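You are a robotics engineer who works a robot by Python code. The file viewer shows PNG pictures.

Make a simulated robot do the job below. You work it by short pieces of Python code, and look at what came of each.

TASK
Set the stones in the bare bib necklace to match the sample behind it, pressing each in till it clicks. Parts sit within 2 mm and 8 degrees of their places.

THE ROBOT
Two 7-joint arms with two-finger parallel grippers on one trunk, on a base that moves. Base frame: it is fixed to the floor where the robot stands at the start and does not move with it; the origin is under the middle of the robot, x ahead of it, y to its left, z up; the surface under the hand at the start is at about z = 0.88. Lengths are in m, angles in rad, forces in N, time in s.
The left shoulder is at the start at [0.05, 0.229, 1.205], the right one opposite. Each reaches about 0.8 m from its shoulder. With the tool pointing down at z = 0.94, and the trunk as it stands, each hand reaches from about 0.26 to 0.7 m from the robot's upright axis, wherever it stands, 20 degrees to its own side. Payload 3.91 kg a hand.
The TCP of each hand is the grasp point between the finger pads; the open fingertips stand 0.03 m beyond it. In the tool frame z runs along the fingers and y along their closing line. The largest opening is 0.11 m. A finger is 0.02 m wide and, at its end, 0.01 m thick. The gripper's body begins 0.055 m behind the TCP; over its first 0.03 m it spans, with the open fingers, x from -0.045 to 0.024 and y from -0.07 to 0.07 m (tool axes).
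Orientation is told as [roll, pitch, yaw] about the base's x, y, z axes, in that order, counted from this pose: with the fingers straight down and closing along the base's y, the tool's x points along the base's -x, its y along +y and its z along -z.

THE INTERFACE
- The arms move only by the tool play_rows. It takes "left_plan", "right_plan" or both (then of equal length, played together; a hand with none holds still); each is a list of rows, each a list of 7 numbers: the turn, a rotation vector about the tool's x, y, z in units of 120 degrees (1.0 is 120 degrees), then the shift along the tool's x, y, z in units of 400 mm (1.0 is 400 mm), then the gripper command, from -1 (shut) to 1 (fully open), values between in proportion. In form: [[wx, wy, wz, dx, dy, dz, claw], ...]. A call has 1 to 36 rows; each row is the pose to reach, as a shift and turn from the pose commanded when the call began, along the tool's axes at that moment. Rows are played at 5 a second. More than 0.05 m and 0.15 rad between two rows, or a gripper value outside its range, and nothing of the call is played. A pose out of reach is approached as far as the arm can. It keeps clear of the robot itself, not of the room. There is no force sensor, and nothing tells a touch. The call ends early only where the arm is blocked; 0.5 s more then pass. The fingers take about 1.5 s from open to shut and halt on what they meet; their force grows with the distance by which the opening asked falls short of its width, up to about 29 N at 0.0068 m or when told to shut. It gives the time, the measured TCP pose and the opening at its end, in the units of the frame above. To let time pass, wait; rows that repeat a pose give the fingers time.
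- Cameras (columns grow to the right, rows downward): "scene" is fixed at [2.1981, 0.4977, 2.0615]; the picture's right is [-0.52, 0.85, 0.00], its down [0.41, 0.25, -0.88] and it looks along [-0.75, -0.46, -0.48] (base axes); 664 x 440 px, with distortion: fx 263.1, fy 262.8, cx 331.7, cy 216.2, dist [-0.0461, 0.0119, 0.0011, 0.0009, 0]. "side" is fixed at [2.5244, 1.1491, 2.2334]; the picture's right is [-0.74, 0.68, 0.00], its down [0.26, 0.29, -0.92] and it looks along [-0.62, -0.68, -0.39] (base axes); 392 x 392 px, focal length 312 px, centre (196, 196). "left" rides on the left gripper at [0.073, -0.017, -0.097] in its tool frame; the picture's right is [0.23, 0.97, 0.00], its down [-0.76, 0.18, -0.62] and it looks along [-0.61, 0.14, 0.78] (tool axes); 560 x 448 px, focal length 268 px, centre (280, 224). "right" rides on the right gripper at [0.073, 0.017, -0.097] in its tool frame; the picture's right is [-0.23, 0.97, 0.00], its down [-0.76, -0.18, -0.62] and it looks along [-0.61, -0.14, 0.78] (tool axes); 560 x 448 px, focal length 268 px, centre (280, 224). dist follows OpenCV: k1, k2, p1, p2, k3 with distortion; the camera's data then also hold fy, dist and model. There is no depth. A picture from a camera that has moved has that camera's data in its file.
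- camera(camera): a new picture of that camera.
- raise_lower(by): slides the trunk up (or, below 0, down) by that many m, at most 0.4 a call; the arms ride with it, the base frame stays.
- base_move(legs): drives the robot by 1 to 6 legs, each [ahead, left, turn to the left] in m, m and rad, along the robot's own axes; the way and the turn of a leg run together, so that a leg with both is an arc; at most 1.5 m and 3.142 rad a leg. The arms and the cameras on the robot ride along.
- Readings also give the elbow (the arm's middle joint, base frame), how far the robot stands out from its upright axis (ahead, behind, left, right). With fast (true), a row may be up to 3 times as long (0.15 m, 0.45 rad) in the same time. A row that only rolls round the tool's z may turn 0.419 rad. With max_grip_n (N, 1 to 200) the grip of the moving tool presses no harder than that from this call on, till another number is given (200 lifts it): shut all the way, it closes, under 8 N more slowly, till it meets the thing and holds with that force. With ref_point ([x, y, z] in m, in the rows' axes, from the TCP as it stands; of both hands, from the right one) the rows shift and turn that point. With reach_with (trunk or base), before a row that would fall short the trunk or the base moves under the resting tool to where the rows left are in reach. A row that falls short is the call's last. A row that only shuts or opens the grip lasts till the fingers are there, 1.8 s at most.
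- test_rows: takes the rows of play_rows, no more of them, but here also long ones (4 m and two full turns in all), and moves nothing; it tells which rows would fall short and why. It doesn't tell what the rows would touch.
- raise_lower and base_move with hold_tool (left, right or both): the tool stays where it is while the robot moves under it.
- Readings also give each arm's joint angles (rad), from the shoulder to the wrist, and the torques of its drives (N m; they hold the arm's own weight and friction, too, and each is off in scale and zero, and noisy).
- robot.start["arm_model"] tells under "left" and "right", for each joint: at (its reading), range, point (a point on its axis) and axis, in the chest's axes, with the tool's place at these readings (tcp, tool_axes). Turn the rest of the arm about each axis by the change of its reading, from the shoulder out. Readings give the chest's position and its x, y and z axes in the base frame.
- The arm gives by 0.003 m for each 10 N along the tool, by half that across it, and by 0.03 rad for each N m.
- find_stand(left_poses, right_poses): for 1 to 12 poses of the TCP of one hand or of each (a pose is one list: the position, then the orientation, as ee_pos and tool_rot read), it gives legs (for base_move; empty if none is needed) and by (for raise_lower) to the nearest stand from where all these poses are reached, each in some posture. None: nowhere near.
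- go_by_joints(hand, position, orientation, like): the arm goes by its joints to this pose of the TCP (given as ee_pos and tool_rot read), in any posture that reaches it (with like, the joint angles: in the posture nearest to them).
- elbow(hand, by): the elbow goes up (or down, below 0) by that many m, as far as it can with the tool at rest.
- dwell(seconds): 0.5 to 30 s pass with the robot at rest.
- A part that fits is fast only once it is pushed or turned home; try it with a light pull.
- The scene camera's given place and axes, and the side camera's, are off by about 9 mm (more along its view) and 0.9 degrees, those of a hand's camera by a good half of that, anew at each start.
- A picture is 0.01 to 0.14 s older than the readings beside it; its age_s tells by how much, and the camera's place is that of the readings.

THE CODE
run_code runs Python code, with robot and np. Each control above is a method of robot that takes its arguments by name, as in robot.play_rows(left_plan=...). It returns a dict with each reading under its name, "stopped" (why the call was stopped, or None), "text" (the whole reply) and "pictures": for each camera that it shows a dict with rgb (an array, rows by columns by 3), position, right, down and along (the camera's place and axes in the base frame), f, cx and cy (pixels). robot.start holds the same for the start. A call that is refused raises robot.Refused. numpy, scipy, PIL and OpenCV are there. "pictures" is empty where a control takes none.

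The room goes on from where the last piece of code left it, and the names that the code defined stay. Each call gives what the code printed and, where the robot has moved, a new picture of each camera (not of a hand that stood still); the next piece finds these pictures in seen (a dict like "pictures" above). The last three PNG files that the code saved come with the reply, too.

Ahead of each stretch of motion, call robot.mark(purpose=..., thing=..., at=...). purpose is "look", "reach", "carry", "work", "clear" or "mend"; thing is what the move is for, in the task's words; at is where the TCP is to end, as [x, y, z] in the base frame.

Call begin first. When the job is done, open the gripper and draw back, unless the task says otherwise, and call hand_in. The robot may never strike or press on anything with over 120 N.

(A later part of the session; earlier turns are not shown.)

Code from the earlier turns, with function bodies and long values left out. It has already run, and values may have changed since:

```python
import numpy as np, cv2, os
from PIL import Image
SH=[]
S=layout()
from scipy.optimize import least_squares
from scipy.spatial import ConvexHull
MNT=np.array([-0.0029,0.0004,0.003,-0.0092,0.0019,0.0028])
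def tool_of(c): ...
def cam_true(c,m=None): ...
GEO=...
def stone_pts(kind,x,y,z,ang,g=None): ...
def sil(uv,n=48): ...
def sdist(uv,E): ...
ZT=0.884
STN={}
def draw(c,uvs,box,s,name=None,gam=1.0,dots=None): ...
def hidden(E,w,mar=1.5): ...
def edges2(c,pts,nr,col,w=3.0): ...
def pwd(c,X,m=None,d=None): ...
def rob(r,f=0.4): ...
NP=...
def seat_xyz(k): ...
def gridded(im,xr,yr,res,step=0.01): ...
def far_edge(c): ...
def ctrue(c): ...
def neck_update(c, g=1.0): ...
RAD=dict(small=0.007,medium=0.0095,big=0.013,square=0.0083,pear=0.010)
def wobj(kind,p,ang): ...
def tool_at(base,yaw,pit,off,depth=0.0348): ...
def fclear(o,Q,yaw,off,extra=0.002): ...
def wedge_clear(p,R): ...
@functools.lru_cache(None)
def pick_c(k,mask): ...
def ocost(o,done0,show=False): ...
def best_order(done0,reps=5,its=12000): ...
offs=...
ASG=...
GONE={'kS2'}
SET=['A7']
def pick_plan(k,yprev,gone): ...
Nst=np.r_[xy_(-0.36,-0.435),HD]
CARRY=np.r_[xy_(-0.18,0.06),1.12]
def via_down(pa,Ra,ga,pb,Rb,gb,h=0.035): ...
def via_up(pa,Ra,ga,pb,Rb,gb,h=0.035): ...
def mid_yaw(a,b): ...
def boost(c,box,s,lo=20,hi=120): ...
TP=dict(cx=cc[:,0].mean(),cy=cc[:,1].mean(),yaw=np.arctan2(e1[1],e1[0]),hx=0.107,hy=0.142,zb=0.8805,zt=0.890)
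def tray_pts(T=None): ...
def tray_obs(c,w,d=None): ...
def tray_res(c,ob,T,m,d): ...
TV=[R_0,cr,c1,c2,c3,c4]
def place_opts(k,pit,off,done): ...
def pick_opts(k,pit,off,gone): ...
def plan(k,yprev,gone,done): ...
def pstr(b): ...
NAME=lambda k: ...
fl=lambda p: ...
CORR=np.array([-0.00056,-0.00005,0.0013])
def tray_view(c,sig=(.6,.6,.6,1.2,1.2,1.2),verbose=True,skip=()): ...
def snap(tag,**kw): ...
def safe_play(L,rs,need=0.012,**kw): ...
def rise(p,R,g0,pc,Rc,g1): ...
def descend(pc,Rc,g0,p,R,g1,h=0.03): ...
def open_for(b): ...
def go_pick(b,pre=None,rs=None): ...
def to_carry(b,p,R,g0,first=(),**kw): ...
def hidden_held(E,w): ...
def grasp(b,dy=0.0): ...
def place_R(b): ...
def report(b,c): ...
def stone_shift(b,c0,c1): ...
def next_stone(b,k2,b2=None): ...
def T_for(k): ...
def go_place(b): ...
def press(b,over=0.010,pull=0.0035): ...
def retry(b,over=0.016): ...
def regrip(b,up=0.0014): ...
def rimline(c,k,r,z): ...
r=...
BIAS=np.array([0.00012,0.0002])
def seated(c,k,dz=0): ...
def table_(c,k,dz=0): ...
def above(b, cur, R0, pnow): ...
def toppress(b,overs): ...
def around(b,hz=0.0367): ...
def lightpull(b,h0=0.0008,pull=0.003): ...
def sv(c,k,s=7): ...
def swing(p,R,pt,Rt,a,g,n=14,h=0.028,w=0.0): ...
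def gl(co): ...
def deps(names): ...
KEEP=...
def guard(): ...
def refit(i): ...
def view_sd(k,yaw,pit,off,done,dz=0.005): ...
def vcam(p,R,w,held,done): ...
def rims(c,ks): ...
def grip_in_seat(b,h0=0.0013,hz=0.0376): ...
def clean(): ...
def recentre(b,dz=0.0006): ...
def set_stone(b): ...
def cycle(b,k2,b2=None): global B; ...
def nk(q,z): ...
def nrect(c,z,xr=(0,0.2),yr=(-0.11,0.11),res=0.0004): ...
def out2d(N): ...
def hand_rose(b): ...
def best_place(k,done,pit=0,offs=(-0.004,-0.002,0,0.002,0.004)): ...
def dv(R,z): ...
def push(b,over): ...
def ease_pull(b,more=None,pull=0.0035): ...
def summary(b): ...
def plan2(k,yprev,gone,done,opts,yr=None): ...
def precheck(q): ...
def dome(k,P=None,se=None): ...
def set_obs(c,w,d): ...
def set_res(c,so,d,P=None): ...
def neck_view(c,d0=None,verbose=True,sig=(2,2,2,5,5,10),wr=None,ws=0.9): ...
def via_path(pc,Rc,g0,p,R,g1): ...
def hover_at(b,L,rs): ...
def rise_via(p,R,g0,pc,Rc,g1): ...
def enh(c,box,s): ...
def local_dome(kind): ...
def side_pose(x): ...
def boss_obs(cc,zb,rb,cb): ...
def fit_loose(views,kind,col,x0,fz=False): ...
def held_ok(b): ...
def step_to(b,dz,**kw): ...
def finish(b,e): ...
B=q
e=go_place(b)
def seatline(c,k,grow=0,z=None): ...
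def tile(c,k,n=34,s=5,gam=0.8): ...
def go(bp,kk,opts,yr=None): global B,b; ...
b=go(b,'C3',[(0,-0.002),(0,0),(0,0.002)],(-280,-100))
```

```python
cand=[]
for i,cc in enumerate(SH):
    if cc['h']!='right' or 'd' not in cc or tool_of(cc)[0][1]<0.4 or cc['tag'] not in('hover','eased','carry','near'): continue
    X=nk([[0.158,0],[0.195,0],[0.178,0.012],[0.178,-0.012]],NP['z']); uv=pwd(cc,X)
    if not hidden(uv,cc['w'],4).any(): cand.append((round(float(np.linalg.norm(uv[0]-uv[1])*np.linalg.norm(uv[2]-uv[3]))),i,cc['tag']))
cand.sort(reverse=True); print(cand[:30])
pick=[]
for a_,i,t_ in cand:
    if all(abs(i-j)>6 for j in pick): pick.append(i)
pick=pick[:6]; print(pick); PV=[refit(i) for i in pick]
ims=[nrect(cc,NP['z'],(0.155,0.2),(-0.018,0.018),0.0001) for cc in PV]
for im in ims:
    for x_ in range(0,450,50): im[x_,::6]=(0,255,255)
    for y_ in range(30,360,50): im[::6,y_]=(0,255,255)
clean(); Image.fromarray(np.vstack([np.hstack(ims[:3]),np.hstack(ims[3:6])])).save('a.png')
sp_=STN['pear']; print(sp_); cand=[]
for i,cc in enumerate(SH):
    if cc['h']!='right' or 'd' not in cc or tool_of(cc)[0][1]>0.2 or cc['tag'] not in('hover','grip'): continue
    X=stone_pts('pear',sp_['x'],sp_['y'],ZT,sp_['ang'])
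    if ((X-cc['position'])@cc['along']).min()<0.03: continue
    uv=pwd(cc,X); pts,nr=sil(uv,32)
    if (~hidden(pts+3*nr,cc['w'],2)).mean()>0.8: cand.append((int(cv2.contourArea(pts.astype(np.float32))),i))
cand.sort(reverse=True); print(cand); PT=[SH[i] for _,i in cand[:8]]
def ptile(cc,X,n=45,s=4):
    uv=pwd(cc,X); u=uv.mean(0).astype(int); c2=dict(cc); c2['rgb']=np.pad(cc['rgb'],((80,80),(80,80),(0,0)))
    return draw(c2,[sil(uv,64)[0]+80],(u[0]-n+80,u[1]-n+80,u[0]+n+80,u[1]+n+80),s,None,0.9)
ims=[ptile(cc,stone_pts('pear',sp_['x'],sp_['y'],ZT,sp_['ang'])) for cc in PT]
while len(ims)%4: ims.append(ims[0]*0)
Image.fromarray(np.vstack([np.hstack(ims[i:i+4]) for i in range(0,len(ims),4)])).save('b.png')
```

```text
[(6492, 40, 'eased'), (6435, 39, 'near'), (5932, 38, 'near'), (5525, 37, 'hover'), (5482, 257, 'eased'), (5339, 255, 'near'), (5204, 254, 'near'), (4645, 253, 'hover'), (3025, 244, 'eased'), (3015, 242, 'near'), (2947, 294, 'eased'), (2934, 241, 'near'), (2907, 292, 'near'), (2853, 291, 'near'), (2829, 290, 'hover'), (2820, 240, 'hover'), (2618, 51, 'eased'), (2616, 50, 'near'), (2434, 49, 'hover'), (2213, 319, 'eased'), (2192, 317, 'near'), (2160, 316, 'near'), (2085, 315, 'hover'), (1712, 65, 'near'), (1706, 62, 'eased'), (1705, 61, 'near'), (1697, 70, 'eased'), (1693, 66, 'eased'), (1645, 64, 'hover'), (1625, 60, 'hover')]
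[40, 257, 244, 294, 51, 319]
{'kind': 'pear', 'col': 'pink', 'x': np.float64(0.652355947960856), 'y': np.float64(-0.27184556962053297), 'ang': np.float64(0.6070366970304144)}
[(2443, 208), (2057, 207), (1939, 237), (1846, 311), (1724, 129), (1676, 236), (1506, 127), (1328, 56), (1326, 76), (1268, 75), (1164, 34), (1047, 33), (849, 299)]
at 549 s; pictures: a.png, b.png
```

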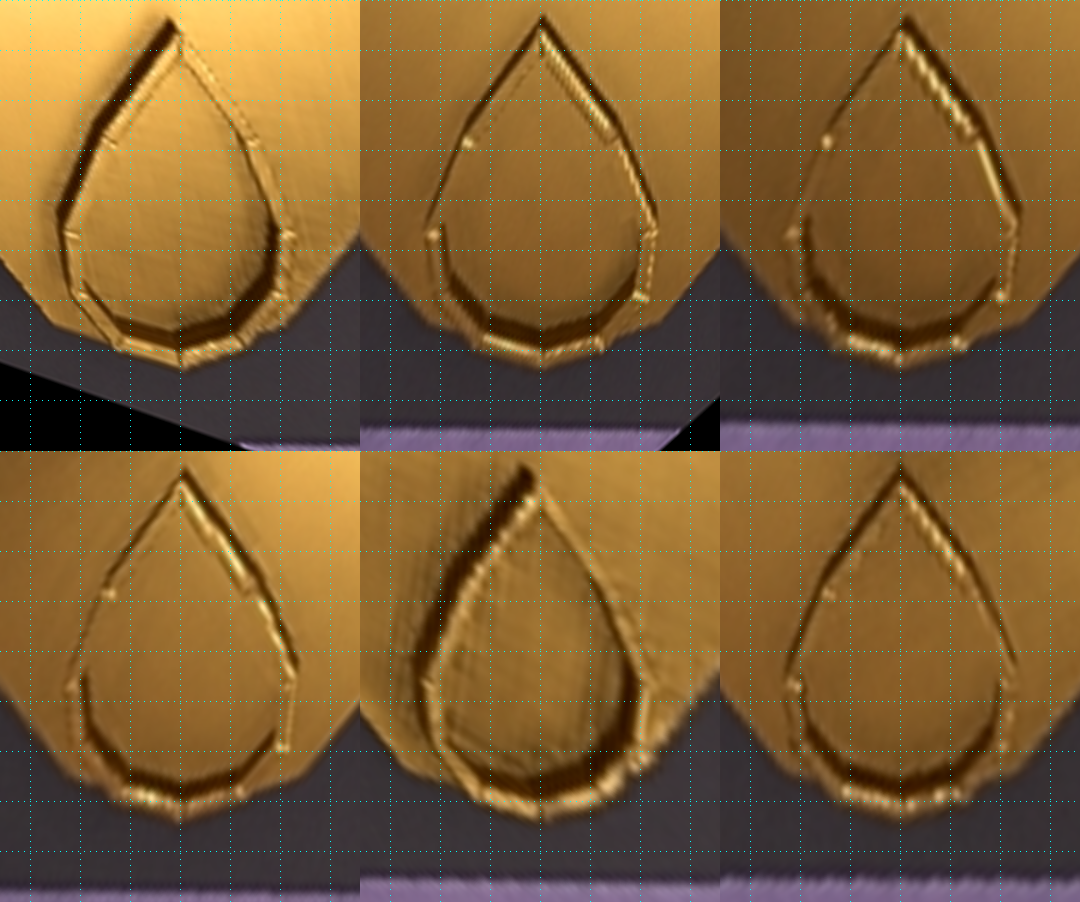

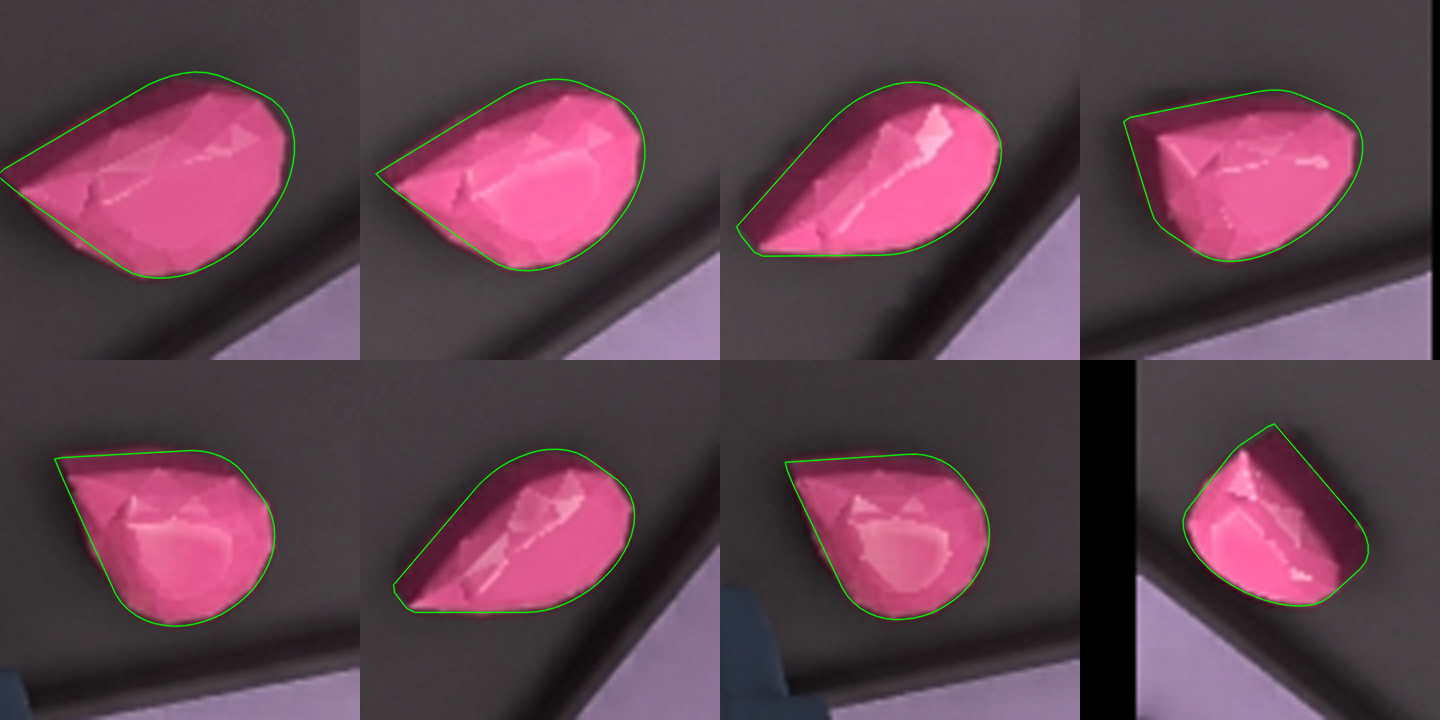

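```python
import inspect
import dis
def compact(f):
    out=[];ln=None
    for i in dis.get_instructions(f):
        if i.opname in('CACHE','RESUME','PRECALL','PUSH_NULL','NOP'): continue
        l=i.positions.lineno if hasattr(i,'positions') and i.positions else None
        if l!=ln: out.append('\n%s:'%l); ln=l
        op=i.opname
        if op.startswith('LOAD_'): out.append(('.' if op in('LOAD_ATTR','LOAD_METHOD') else '')+str(i.argrepr).replace('NULL + ','').replace('NULL|self + ',''))
        elif op.startswith('STORE_'): out.append('=>'+(str(i.argrepr) or '[]'))
        elif op=='BINARY_OP' or op=='COMPARE_OP': out.append(i.argrepr)
        elif op=='BINARY_SUBSCR': out.append('[]')
        elif op=='CALL': out.append('(%d)'%i.arg)
        else: out.append(op.lower()+(':'+str(i.argrepr or i.arg) if i.arg is not None else ''))
    return ' '.join(out)
print(compact(grasp)); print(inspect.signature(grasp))
print(compact(go_place)); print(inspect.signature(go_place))
```

```text
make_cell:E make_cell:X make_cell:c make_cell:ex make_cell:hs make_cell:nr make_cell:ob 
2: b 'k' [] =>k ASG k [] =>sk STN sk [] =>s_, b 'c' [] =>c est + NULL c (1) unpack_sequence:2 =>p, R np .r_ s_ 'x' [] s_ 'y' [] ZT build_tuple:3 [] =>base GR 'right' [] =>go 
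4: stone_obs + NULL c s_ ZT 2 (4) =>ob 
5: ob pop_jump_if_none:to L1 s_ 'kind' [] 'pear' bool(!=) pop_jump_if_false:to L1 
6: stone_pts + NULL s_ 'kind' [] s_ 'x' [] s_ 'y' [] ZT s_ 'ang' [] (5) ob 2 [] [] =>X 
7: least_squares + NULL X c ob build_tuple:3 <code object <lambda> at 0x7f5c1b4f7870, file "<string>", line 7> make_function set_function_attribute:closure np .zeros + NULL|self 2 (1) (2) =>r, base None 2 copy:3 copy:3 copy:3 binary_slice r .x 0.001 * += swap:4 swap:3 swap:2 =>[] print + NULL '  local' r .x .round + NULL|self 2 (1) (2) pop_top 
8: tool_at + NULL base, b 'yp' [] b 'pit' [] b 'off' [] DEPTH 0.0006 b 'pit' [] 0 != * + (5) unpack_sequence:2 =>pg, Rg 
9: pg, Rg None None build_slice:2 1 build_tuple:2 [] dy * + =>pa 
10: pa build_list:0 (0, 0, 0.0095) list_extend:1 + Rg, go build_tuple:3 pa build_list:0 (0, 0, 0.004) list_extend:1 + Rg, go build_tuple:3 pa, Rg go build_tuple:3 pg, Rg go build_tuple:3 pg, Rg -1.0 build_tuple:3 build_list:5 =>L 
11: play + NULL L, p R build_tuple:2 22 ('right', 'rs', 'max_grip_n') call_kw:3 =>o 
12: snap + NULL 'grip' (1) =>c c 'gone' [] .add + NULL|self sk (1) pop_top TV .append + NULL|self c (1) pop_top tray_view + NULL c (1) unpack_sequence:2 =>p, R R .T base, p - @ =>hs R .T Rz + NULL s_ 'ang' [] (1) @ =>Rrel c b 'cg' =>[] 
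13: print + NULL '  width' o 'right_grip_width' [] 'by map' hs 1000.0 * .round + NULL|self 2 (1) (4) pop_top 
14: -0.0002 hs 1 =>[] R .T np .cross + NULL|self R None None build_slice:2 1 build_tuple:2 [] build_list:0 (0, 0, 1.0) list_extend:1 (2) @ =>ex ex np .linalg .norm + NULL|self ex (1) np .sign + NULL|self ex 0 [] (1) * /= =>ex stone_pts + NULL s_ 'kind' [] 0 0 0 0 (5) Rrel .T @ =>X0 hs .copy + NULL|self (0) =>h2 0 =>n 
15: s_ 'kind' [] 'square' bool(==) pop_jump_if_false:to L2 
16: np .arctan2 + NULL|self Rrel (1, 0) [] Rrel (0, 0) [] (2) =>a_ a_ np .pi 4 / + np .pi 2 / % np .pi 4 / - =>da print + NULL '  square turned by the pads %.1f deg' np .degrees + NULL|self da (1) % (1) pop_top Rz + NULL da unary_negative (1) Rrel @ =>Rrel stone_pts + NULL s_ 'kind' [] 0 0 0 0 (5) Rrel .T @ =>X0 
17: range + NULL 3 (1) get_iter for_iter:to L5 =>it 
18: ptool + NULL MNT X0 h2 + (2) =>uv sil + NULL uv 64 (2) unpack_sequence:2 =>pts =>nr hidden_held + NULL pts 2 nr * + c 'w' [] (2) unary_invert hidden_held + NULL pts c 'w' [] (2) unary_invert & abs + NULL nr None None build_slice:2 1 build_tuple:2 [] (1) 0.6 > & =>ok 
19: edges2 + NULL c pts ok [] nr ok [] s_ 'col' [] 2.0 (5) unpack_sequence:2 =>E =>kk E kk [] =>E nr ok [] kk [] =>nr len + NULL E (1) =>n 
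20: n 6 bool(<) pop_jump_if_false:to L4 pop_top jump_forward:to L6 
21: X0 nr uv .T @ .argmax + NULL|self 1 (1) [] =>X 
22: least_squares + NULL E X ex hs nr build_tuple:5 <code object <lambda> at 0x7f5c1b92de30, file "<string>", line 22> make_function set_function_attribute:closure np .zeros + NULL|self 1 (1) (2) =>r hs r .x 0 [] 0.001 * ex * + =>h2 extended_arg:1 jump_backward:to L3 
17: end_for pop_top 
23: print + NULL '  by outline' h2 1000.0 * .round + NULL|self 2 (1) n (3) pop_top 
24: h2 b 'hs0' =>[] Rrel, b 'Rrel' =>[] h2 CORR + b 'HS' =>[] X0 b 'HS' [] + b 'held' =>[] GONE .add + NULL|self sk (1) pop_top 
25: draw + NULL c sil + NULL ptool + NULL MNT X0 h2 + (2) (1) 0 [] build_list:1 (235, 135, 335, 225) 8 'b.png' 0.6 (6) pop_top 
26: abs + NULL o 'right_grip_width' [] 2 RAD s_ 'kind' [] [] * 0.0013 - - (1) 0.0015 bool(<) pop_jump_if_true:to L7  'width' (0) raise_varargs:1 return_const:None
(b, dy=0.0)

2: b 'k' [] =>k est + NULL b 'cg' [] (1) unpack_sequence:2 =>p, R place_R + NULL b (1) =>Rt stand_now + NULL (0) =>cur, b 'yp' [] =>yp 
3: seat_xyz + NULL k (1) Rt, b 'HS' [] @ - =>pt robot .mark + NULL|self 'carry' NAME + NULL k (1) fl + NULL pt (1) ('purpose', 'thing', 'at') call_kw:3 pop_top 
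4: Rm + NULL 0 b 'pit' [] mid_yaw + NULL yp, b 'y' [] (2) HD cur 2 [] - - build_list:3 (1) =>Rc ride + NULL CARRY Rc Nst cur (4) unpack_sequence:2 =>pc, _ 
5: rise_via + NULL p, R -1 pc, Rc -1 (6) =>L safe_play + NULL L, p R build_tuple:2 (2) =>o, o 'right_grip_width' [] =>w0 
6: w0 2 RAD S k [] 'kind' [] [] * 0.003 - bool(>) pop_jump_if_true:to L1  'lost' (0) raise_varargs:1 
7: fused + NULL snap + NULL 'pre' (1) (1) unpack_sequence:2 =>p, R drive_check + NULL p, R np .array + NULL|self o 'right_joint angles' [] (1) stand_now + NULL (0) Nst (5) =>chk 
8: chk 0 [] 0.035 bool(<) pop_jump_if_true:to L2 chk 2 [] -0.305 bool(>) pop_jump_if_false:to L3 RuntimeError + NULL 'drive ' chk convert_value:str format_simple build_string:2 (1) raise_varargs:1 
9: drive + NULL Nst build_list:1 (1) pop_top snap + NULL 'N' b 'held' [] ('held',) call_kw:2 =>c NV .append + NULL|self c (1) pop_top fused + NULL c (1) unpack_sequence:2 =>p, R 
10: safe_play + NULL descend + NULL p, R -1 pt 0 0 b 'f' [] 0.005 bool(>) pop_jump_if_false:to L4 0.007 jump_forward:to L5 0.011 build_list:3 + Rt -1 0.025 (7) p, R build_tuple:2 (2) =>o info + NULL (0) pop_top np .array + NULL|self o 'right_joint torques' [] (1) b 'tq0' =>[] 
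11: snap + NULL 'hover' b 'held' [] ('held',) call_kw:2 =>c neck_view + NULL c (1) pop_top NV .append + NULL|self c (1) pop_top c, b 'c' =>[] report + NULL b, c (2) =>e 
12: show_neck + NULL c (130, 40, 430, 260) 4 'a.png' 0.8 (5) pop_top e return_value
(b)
at 549 s; pictures: none, as the robot has not moved
```

```python
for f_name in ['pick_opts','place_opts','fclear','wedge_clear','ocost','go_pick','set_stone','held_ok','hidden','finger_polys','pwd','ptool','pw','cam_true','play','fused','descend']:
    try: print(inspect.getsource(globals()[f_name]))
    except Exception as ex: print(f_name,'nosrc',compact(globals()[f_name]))
print(TP,ZT,CORR,BIAS,RAD,GEO,CARRY,Nst,MNT)
```

```text
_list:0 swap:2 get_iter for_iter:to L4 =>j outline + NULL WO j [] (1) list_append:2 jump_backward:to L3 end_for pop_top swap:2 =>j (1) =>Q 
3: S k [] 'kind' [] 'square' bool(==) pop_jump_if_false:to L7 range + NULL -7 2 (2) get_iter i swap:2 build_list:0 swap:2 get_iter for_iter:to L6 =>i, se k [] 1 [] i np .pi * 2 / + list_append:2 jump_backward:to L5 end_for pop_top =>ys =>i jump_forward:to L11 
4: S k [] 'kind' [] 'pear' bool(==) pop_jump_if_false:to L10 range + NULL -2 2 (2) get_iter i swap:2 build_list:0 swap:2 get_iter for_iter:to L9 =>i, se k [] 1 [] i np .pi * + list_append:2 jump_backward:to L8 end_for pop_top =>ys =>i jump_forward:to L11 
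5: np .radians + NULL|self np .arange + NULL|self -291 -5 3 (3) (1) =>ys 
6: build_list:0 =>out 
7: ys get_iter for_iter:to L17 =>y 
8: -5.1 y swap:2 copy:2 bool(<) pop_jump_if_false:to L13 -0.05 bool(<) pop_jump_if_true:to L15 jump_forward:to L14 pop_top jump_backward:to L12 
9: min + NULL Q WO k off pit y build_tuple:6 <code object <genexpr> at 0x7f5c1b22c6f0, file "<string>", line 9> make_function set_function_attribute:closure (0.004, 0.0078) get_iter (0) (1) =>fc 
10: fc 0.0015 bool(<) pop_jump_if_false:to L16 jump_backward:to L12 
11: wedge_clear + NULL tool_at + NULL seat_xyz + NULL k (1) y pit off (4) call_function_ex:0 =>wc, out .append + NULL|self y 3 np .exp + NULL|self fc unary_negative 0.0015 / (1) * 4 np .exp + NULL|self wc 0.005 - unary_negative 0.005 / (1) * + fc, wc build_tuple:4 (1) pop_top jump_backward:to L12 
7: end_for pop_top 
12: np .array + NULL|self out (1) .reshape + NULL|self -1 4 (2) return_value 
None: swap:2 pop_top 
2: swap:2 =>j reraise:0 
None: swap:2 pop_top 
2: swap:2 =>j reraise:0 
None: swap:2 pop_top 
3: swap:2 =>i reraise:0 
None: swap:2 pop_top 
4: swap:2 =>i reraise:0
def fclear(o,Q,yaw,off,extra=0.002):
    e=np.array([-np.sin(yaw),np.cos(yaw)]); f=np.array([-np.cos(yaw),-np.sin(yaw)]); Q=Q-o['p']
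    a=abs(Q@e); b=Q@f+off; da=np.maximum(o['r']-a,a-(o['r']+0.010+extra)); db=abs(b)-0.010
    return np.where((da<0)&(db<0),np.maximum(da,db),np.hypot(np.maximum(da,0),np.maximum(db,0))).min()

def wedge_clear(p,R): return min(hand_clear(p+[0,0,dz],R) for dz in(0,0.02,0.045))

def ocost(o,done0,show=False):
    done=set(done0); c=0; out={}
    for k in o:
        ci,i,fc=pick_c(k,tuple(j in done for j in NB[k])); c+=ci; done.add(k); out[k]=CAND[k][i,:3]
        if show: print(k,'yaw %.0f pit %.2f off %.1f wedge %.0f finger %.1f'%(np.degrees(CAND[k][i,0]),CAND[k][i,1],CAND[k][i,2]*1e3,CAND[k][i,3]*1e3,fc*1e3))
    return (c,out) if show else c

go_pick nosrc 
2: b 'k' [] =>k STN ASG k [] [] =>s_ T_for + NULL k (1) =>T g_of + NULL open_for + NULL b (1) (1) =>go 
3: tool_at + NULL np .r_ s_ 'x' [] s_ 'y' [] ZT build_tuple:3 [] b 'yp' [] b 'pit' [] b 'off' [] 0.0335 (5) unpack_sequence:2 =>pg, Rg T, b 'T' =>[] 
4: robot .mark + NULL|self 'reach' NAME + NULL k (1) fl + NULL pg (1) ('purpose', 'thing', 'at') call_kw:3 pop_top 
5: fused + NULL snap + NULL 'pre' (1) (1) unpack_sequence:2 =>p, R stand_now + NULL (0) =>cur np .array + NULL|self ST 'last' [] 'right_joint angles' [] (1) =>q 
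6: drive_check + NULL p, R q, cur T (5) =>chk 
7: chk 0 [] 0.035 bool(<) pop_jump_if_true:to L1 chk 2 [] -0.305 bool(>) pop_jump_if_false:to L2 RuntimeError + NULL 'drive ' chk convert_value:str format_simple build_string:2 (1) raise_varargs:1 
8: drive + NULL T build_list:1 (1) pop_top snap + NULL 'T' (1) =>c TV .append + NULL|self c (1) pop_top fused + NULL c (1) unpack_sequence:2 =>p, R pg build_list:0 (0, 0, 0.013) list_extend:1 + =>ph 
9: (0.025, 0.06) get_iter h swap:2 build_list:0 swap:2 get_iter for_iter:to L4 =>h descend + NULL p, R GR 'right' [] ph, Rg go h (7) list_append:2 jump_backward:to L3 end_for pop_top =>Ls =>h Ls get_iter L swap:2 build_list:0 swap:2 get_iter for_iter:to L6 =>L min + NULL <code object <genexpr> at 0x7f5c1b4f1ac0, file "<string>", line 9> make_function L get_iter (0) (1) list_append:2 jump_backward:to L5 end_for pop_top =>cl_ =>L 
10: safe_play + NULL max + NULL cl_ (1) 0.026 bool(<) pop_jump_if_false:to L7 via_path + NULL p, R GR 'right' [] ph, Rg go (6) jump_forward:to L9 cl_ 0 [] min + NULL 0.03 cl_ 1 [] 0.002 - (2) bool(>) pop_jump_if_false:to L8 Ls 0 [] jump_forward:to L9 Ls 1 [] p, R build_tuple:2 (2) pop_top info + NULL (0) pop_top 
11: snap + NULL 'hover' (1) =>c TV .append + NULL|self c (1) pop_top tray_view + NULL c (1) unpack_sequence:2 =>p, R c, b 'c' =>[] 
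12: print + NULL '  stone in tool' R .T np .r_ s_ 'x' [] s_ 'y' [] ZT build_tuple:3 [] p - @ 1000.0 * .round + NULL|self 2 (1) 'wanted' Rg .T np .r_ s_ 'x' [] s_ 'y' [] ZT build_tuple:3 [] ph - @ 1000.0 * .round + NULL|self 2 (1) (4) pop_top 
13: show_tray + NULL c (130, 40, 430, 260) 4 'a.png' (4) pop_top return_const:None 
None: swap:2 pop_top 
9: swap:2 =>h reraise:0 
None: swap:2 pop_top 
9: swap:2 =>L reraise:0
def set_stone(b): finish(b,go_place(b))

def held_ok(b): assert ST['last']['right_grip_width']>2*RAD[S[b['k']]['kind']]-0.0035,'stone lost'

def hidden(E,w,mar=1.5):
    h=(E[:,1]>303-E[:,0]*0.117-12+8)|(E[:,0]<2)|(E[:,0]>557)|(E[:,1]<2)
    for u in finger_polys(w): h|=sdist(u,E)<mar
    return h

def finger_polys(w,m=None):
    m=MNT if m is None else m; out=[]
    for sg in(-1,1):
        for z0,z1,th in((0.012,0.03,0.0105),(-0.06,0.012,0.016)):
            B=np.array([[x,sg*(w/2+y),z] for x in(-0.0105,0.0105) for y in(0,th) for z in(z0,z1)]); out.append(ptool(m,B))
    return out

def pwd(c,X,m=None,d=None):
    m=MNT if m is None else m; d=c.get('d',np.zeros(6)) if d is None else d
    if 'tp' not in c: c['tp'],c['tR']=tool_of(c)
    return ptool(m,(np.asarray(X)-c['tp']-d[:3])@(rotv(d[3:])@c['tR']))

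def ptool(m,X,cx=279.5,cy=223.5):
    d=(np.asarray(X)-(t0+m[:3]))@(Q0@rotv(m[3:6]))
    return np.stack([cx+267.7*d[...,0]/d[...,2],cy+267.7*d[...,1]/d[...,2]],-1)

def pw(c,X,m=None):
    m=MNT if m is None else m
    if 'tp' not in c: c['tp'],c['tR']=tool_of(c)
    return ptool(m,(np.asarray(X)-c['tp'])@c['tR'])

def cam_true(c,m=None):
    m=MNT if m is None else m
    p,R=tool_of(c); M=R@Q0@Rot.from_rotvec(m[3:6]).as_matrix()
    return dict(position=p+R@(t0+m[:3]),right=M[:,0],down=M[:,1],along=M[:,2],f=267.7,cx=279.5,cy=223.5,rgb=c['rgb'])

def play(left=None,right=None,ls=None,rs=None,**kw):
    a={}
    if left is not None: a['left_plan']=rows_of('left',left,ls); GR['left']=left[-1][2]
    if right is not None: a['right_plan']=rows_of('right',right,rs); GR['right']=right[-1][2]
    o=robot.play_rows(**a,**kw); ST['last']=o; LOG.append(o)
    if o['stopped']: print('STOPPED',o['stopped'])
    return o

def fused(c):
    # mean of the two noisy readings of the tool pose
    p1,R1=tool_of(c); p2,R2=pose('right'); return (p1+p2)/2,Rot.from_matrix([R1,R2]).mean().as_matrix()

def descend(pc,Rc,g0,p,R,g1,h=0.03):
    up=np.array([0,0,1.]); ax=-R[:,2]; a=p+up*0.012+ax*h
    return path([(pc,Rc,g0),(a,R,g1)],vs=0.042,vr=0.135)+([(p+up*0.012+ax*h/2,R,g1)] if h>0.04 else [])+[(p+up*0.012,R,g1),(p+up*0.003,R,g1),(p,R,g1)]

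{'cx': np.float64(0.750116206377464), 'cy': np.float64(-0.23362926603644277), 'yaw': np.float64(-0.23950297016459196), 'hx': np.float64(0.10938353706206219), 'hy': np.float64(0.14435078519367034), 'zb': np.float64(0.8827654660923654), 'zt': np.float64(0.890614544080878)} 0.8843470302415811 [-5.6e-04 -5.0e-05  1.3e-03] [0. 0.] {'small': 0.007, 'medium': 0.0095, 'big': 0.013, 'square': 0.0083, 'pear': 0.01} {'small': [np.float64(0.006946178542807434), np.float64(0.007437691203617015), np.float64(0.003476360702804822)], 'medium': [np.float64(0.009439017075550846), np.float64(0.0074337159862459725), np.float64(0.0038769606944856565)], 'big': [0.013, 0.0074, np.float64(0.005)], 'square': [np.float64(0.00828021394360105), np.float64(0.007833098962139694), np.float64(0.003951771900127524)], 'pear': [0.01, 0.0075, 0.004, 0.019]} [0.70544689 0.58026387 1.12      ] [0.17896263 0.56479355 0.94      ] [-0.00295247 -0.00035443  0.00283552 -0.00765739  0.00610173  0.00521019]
at 549 s; pictures: none, as the robot has not moved
```

```python
print(len(PT),len(PV),type(PT[0]))
s_=STN['pear']; Xp=stone_pts('pear',s_['x'],s_['y'],ZT,s_['ang'])
ims=[]
for c in PT:
    uv=pwd(c,Xp); u=uv.mean(0).astype(int); n=32
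    im=np.pad(c['rgb'],((80,80),(80,80),(0,0)))[u[1]-n+80:u[1]+n+80,u[0]-n+80:u[0]+n+80]
    ims.append(cv2.resize((255*(im/255.)**0.8).astype(np.uint8),None,fx=5,fy=5,interpolation=cv2.INTER_CUBIC))
    print(c['tag'],u,np.round(np.linalg.norm(cam_true(c)['position']-Xp.mean(0)),3),'d' in c)
Image.fromarray(np.vstack([np.hstack(ims[:4]),np.hstack(ims[4:8])])).save('a.png')
ims=[nrect(c,NP['z'],(0.15,0.2),(-0.02,0.02),0.000125) for c in PV]
print([c['tag'] for c in PV])
while len(ims)%4: ims.append(ims[0]*0)
Image.fromarray(np.vstack([np.hstack(ims[i:i+4]) for i in range(0,len(ims),4)])).save('b.png')
```

```text
8 6 <class 'dict'>
grip [447 111] 0.147 True
hover [427 101] 0.158 True
grip [450 161] 0.162 True
hover [517 135] 0.19 True
grip [362 155] 0.141 True
hover [436 150] 0.171 True
hover [353 146] 0.152 True
hover [ 31 199] 0.221 True
['eased', 'eased', 'eased', 'eased', 'eased', 'eased']
at 549 s; pictures: a.png, b.png
```

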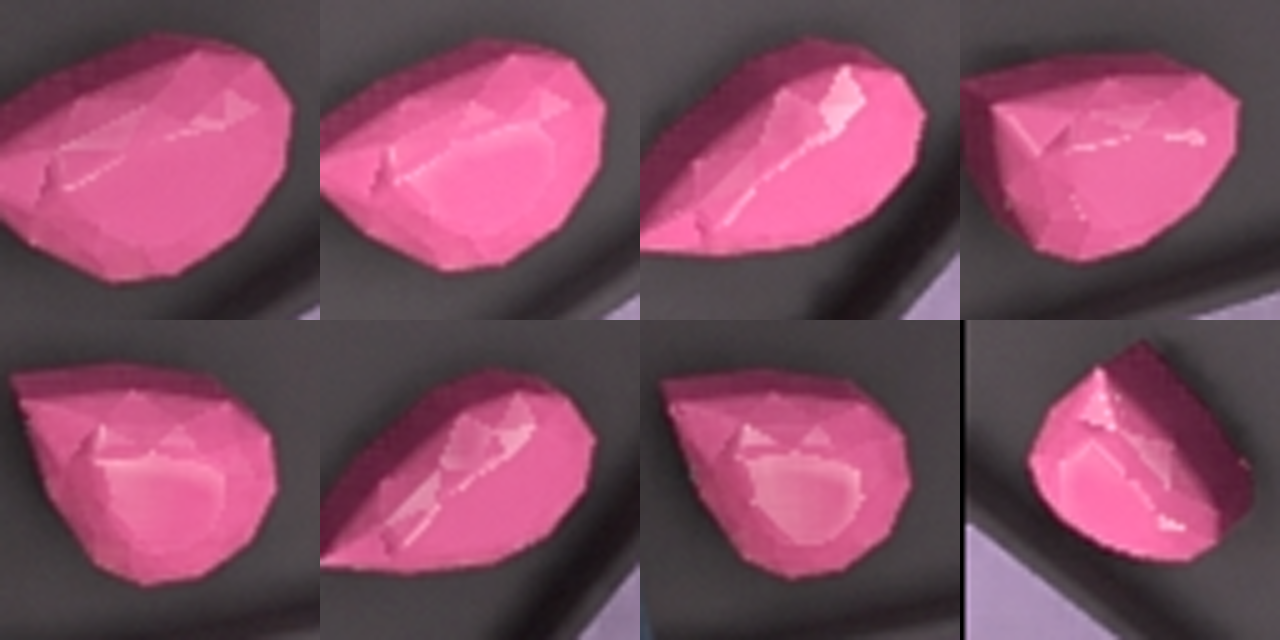

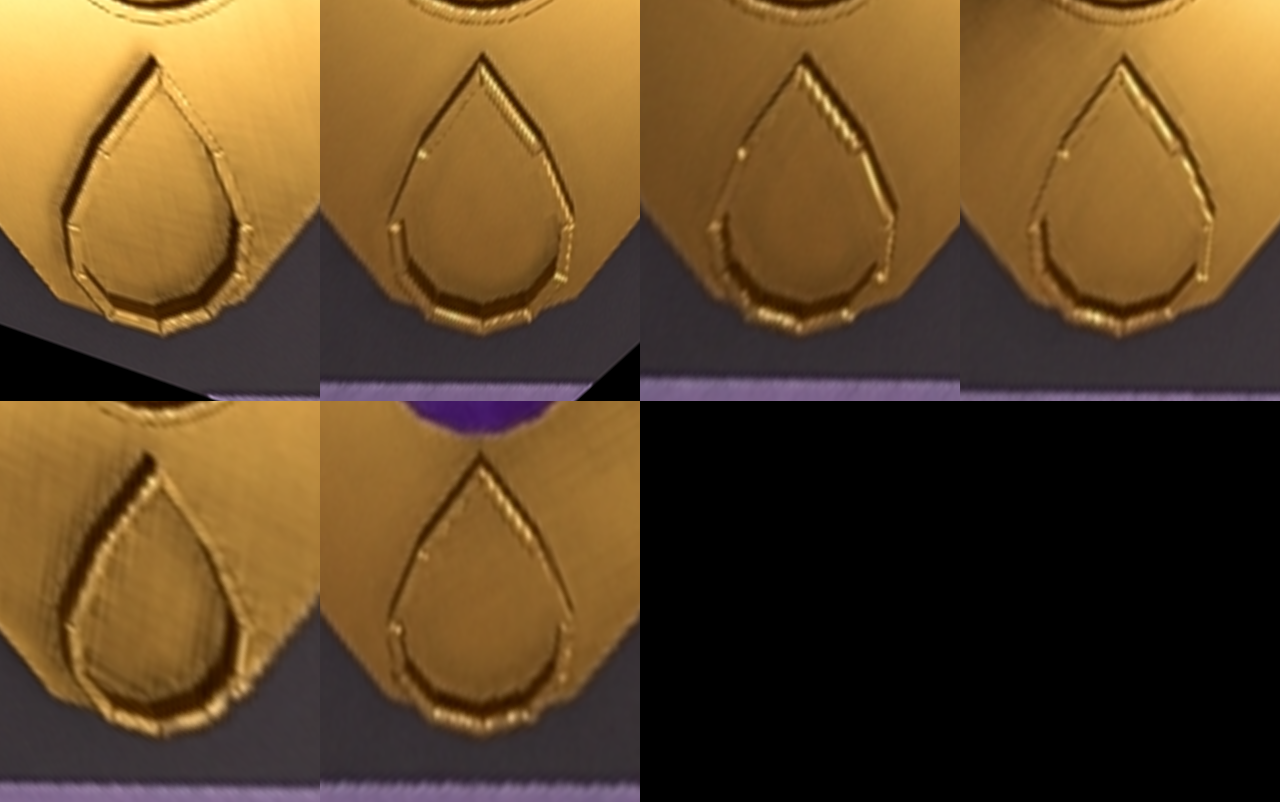

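```python
def pear2d(g):
    T,x1,y1,y2,x3,y3,x4,y4,Bt=g[:9]
    h=np.array([[x1,y1],[0,y2],[x3,y3],[x4,y4]]); return np.vstack([[[T,0]],h,[[Bt,0]],h[::-1]*[1,-1]])*1e-3
def pear3d(g,x=0,y=0,z=0,ang=0):
    q=pear2d(g); h1,h2,k2,cx_=g[9:13]; cen=np.array([cx_*1e-3,0]); c_,s__=np.cos(ang),np.sin(ang); W=np.array([[c_,s__],[-s__,c_]])
    return np.vstack([np.c_[((q-cen)*k+cen)@W+[x,y],np.full(len(q),z+h*1e-3)] for k,h in((1,0),(1,h1),(k2,h1+h2))])
PG=np.array([17.9,8.8,6.3,9.8,-5.7,8.9,-10.1,5.0,-11.1,7.5,4.2,0.55,1.5]); PG0=PG.copy()
pv=np.array([s_['x']*1e3,s_['y']*1e3,s_['ang']*30])
cand=[]
for c in TV:
    if 'd' not in c or 'pear' in c.get('gone',()): continue
    X=pear3d(PG,pv[0]/1e3,pv[1]/1e3,ZT,pv[2]/30)
    if ((X-c['position'])@c['along']).min()<0.03: continue
    uv=pwd(c,X)
    if hidden(uv,c['w'],4).any(): continue
    cand.append(c)
print(len(cand),[(c['tag'],int(np.linalg.norm(cam_true(c)['position']-X.mean(0))*1e3)) for c in cand])
cand=[c for c in cand if np.linalg.norm(cam_true(c)['position']-X.mean(0))<0.24]
offs=np.zeros((len(cand),2))
for w in(4,3,2,2):
    OBp=[]
    for c,o_ in zip(cand,offs):
        uv=pwd(c,pear3d(PG,pv[0]/1e3,pv[1]/1e3,ZT,pv[2]/30))+o_; pts,nr=sil(uv,64); E,k=edges2(c,pts,nr,'pink',w); OBp.append(E[k])
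    def f(a):
        g=a[3:16]; X=pear3d(g,a[0]/1e3,a[1]/1e3,ZT,a[2]/30); of=a[16:].reshape(-1,2)
        return np.r_[rob(np.concatenate([sdist(pwd(c,X)+o_,E) for c,o_,E in zip(cand,of,OBp)])/0.6),(g-PG0)/np.r_[np.full(9,1.0),0.3,1,0.1,2],of.ravel()/0.4]
    r=least_squares(f,np.r_[pv,PG,offs.ravel()]); pv=r.x[:3]; PG=r.x[3:16]; offs=r.x[16:].reshape(-1,2)
    print(w,pv[:2].round(2),np.degrees(pv[2]/30).round(2),PG.round(2),'rms %.2f'%(np.sqrt(np.mean(r.fun**2))*0.6))
print(np.sqrt(np.diag(np.linalg.inv(r.jac.T@r.jac)))[:16].round(2)); print(offs.round(1).tolist())
ims=[]
for c,o_,E in list(zip(cand,offs,OBp)):
    if not any(c is x for x in PT): continue
    uv=pwd(c,pear3d(PG,pv[0]/1e3,pv[1]/1e3,ZT,pv[2]/30))+o_; u=uv.mean(0).astype(int); n=40; c2=dict(c); c2['rgb']=np.pad(c['rgb'],((80,80),(80,80),(0,0)))
    ims.append(draw(c2,[uv[10:20]+80,uv[20:]+80,uv[ConvexHull(uv).vertices]+80],(u[0]-n+80,u[1]-n+80,u[0]+n+80,u[1]+n+80),5,None,0.8))
while len(ims)%4: ims.append(ims[0]*0)
Image.fromarray(np.vstack([np.hstack(ims[i:i+4]) for i in range(0,len(ims),4)])).save('a.png')
```

```text
Traceback (most recent call last):
  File "code178", line 18, in <module>
    print(len(cand),[(c['tag'],int(np.linalg.norm(cam_true(c)['position']-X.mean(0))*1e3)) for c in cand])
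                      ~^^^^^^^
KeyError: 'tag'
at 549 s; pictures: none, as the robot has not moved
```

```python
print(len(cand),[(c.get('tag'),int(np.linalg.norm(cam_true(c)['position']-X.mean(0))*1e3)) for c in cand])
X=pear3d(PG,pv[0]/1e3,pv[1]/1e3,ZT,pv[2]/30)
cand=[c for c in cand if np.linalg.norm(cam_true(c)['position']-X.mean(0))<0.22]
offs=np.zeros((len(cand),2))
for w in(4,3,2,2):
    OBp=[]
    for c,o_ in zip(cand,offs):
        uv=pwd(c,pear3d(PG,pv[0]/1e3,pv[1]/1e3,ZT,pv[2]/30))+o_; pts,nr=sil(uv,64); E,k=edges2(c,pts,nr,'pink',w); OBp.append(E[k])
    def fpear(a):
        g=a[3:16]; X=pear3d(g,a[0]/1e3,a[1]/1e3,ZT,a[2]/30); of=a[16:].reshape(-1,2)
        return np.r_[rob(np.concatenate([sdist(pwd(c,X)+o_,E) for c,o_,E in zip(cand,of,OBp)])/0.6),(g-PG0)/np.r_[np.full(9,1.0),0.3,1,0.1,2],of.ravel()/0.4]
    r=least_squares(fpear,np.r_[pv,PG,offs.ravel()]); pv=r.x[:3]; PG=r.x[3:16]; offs=r.x[16:].reshape(-1,2)
    print(w,pv[:2].round(2),np.degrees(pv[2]/30).round(2),PG.round(2),'rms %.2f'%(np.sqrt(np.mean(r.fun**2))*0.6))
print(np.sqrt(np.diag(np.linalg.inv(r.jac.T@r.jac)))[:16].round(2)); print(offs.round(1).tolist())
ims=[]
for c,o_,E in list(zip(cand,offs,OBp)):
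    if not any(c is x for x in PT): continue
    uv=pwd(c,pear3d(PG,pv[0]/1e3,pv[1]/1e3,ZT,pv[2]/30))+o_; u=uv.mean(0).astype(int); n=40; c2=dict(c); c2['rgb']=np.pad(c['rgb'],((80,80),(80,80),(0,0)))
    ims.append(draw(c2,[uv[10:20]+80,uv[20:]+80,uv[ConvexHull(uv).vertices]+80],(u[0]-n+80,u[1]-n+80,u[0]+n+80,u[1]+n+80),5,None,0.8))
while len(ims)%4: ims.append(ims[0]*0)
Image.fromarray(np.vstack([np.hstack(ims[i:i+4]) for i in range(0,len(ims),4)])).save('a.png')
```

```text
15 [(None, 479), ('tray0', 292), ('tray1', 291), ('hover', 211), ('grip', 204), ('hover', 221), ('hover', 192), ('grip', 186), ('hover', 152), ('grip', 141), ('hover', 158), ('grip', 147), ('hover', 170), ('grip', 161), ('hover', 190)]
4 [ 653.64 -270.87] 33.17 [ 17.42   8.68   6.34   9.89  -5.84   9.14 -10.13   5.39 -11.64   7.29
   4.24   0.56   1.3 ] rms 0.15
3 [ 653.68 -270.83] 33.19 [ 17.35   8.66   6.33   9.88  -5.71   9.2  -10.09   5.51 -11.72   7.28
   4.29   0.56   1.36] rms 0.15
2 [ 653.71 -270.82] 33.18 [ 17.33   8.63   6.32   9.87  -5.72   9.2  -10.13   5.5  -11.75   7.29
   4.29   0.57   1.41] rms 0.15
2 [ 653.71 -270.82] 33.19 [ 17.33   8.63   6.32   9.87  -5.72   9.2  -10.13   5.49 -11.73   7.29
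   4.28   0.56   1.37] rms 0.15
[0.15 0.1  0.09 0.18 0.26 0.15 0.04 0.21 0.07 0.19 0.16 0.18 0.1  0.71
 0.08 1.6 ]
[[-0.1, 0.1], [-0.0, 0.1], [0.3, 0.3], [0.2, 0.1], [0.3, 0.0], [0.4, -0.2], [-0.3, 0.1], [-0.8, 0.5], [-0.0, -0.2], [0.3, -0.4], [-0.3, 0.2]]
at 549 s; pictures: a.png
```

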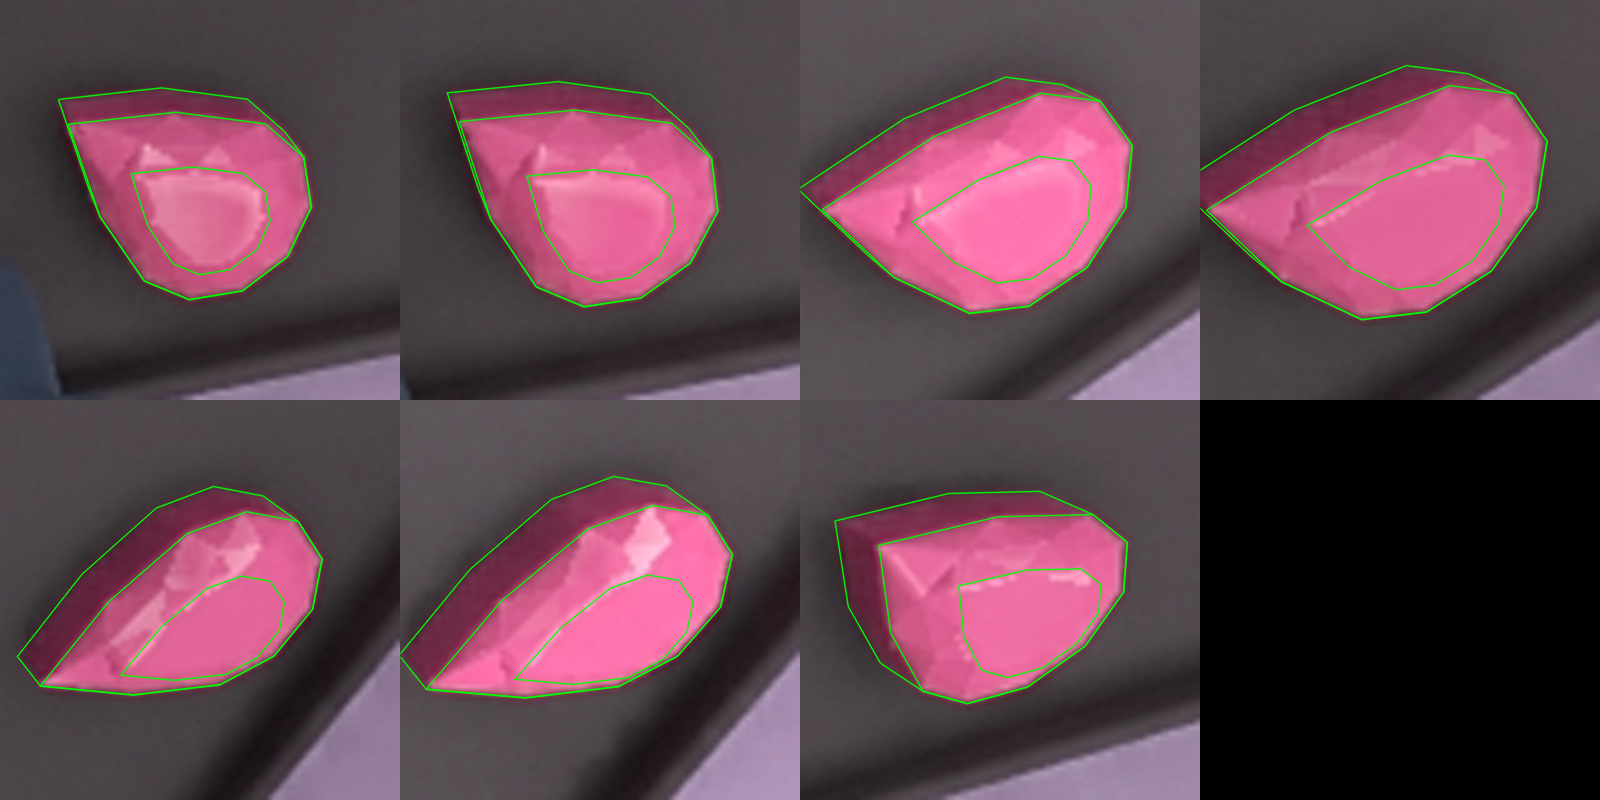

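```python
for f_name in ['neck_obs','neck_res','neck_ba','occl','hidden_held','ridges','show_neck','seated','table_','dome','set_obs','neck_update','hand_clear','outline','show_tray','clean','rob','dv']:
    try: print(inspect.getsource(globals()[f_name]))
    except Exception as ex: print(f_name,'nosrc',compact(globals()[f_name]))
print(S['D'],ASG['D'],KEEP.keys())
```

```text
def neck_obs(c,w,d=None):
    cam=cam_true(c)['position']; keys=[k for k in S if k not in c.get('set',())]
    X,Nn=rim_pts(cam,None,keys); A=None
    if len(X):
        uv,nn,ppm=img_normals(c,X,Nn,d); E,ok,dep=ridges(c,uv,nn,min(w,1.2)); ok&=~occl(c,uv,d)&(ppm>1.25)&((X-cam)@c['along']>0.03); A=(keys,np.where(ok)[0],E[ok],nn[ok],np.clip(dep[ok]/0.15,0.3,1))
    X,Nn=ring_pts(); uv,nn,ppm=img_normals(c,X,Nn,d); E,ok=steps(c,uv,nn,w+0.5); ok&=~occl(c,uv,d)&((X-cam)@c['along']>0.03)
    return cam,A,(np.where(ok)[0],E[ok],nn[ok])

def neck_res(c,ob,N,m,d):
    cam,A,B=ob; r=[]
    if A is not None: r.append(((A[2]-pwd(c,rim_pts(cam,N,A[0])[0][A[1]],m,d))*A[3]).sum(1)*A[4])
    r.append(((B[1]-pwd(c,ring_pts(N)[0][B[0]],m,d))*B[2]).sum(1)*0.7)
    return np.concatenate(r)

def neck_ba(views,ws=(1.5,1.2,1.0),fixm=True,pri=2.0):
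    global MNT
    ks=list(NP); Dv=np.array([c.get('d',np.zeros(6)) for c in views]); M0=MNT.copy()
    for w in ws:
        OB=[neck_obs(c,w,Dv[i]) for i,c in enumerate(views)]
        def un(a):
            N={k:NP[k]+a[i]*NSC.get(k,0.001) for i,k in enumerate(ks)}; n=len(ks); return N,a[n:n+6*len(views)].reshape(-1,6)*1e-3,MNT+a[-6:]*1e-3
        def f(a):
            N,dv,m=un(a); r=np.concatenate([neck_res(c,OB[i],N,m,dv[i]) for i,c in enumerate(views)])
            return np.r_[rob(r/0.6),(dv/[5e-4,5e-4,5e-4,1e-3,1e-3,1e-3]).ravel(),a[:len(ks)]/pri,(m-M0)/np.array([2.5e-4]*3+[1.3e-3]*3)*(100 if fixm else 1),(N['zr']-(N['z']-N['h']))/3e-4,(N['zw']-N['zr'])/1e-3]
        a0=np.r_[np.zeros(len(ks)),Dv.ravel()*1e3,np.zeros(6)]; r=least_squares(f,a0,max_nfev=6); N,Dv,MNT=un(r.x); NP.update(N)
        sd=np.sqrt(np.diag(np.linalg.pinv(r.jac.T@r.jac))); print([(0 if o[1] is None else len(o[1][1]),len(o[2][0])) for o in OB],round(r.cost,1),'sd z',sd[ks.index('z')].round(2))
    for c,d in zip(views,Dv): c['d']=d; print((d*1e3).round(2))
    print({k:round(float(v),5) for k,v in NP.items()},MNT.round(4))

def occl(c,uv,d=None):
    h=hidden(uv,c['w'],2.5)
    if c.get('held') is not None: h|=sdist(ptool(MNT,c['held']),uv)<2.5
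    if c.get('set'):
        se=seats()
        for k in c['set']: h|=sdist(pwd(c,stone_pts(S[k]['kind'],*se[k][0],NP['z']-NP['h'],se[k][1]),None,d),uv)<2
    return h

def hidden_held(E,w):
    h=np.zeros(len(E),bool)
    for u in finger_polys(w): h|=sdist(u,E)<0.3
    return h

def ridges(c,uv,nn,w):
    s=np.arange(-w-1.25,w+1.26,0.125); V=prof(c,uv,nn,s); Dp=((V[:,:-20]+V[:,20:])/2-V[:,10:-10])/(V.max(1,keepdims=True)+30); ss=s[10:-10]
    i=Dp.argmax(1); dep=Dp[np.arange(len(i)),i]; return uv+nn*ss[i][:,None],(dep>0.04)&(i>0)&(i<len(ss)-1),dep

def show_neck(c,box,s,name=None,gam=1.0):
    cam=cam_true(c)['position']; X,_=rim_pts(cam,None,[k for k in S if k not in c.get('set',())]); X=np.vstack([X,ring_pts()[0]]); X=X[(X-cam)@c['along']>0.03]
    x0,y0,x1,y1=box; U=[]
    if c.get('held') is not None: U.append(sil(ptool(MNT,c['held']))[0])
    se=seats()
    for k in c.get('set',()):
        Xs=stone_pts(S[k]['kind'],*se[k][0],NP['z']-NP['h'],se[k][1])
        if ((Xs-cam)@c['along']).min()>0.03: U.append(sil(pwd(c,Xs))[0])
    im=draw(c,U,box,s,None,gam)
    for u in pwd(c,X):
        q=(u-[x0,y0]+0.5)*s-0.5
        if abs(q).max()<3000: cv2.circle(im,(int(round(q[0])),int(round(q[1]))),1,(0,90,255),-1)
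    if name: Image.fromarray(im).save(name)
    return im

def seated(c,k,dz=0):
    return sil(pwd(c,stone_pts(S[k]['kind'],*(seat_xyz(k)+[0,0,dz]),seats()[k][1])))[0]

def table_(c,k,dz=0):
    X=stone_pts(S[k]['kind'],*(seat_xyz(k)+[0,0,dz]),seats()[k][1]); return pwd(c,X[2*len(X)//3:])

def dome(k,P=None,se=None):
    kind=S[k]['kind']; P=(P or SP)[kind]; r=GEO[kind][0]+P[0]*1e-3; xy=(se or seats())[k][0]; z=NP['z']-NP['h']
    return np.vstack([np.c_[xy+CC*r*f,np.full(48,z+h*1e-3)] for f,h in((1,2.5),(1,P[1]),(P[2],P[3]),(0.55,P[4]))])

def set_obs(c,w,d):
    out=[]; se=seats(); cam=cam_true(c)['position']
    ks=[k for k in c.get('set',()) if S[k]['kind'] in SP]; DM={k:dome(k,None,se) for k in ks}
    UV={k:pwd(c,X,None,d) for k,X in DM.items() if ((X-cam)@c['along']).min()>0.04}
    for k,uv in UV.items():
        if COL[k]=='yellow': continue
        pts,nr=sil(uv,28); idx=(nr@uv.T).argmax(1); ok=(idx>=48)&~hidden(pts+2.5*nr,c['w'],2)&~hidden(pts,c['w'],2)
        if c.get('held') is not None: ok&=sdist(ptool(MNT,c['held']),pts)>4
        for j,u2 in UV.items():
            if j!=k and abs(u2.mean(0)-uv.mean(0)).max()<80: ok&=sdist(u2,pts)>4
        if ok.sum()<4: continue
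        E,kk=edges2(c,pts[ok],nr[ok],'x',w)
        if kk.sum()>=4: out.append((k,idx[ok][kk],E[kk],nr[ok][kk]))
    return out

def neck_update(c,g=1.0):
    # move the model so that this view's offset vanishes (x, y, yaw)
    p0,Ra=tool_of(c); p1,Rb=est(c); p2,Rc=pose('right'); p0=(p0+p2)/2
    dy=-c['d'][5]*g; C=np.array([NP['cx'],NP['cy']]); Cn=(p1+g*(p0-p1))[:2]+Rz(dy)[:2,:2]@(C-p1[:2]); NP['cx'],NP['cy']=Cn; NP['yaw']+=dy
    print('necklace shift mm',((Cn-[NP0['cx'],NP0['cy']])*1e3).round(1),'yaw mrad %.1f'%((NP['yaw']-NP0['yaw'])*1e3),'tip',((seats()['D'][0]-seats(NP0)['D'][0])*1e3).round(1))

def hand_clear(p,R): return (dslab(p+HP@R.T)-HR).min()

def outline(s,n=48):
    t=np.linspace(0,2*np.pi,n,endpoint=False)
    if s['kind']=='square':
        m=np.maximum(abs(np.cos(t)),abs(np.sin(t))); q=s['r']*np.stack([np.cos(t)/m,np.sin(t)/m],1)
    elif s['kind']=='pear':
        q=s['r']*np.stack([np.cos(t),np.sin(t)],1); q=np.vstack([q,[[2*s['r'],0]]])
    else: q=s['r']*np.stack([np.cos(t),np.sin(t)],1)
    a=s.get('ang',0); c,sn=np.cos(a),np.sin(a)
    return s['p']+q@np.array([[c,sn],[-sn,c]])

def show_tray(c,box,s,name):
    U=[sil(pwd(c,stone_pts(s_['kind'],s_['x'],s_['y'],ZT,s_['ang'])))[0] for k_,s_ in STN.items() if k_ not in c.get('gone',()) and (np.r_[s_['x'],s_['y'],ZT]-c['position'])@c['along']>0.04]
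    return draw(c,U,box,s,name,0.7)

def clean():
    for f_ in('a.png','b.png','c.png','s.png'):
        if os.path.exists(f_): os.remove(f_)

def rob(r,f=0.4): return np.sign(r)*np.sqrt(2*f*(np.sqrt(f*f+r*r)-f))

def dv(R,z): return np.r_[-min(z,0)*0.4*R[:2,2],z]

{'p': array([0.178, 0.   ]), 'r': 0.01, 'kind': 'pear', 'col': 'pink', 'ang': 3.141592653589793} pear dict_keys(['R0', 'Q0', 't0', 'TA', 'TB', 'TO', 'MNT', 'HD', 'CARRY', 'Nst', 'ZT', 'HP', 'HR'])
at 549 s; pictures: none, as the robot has not moved
```

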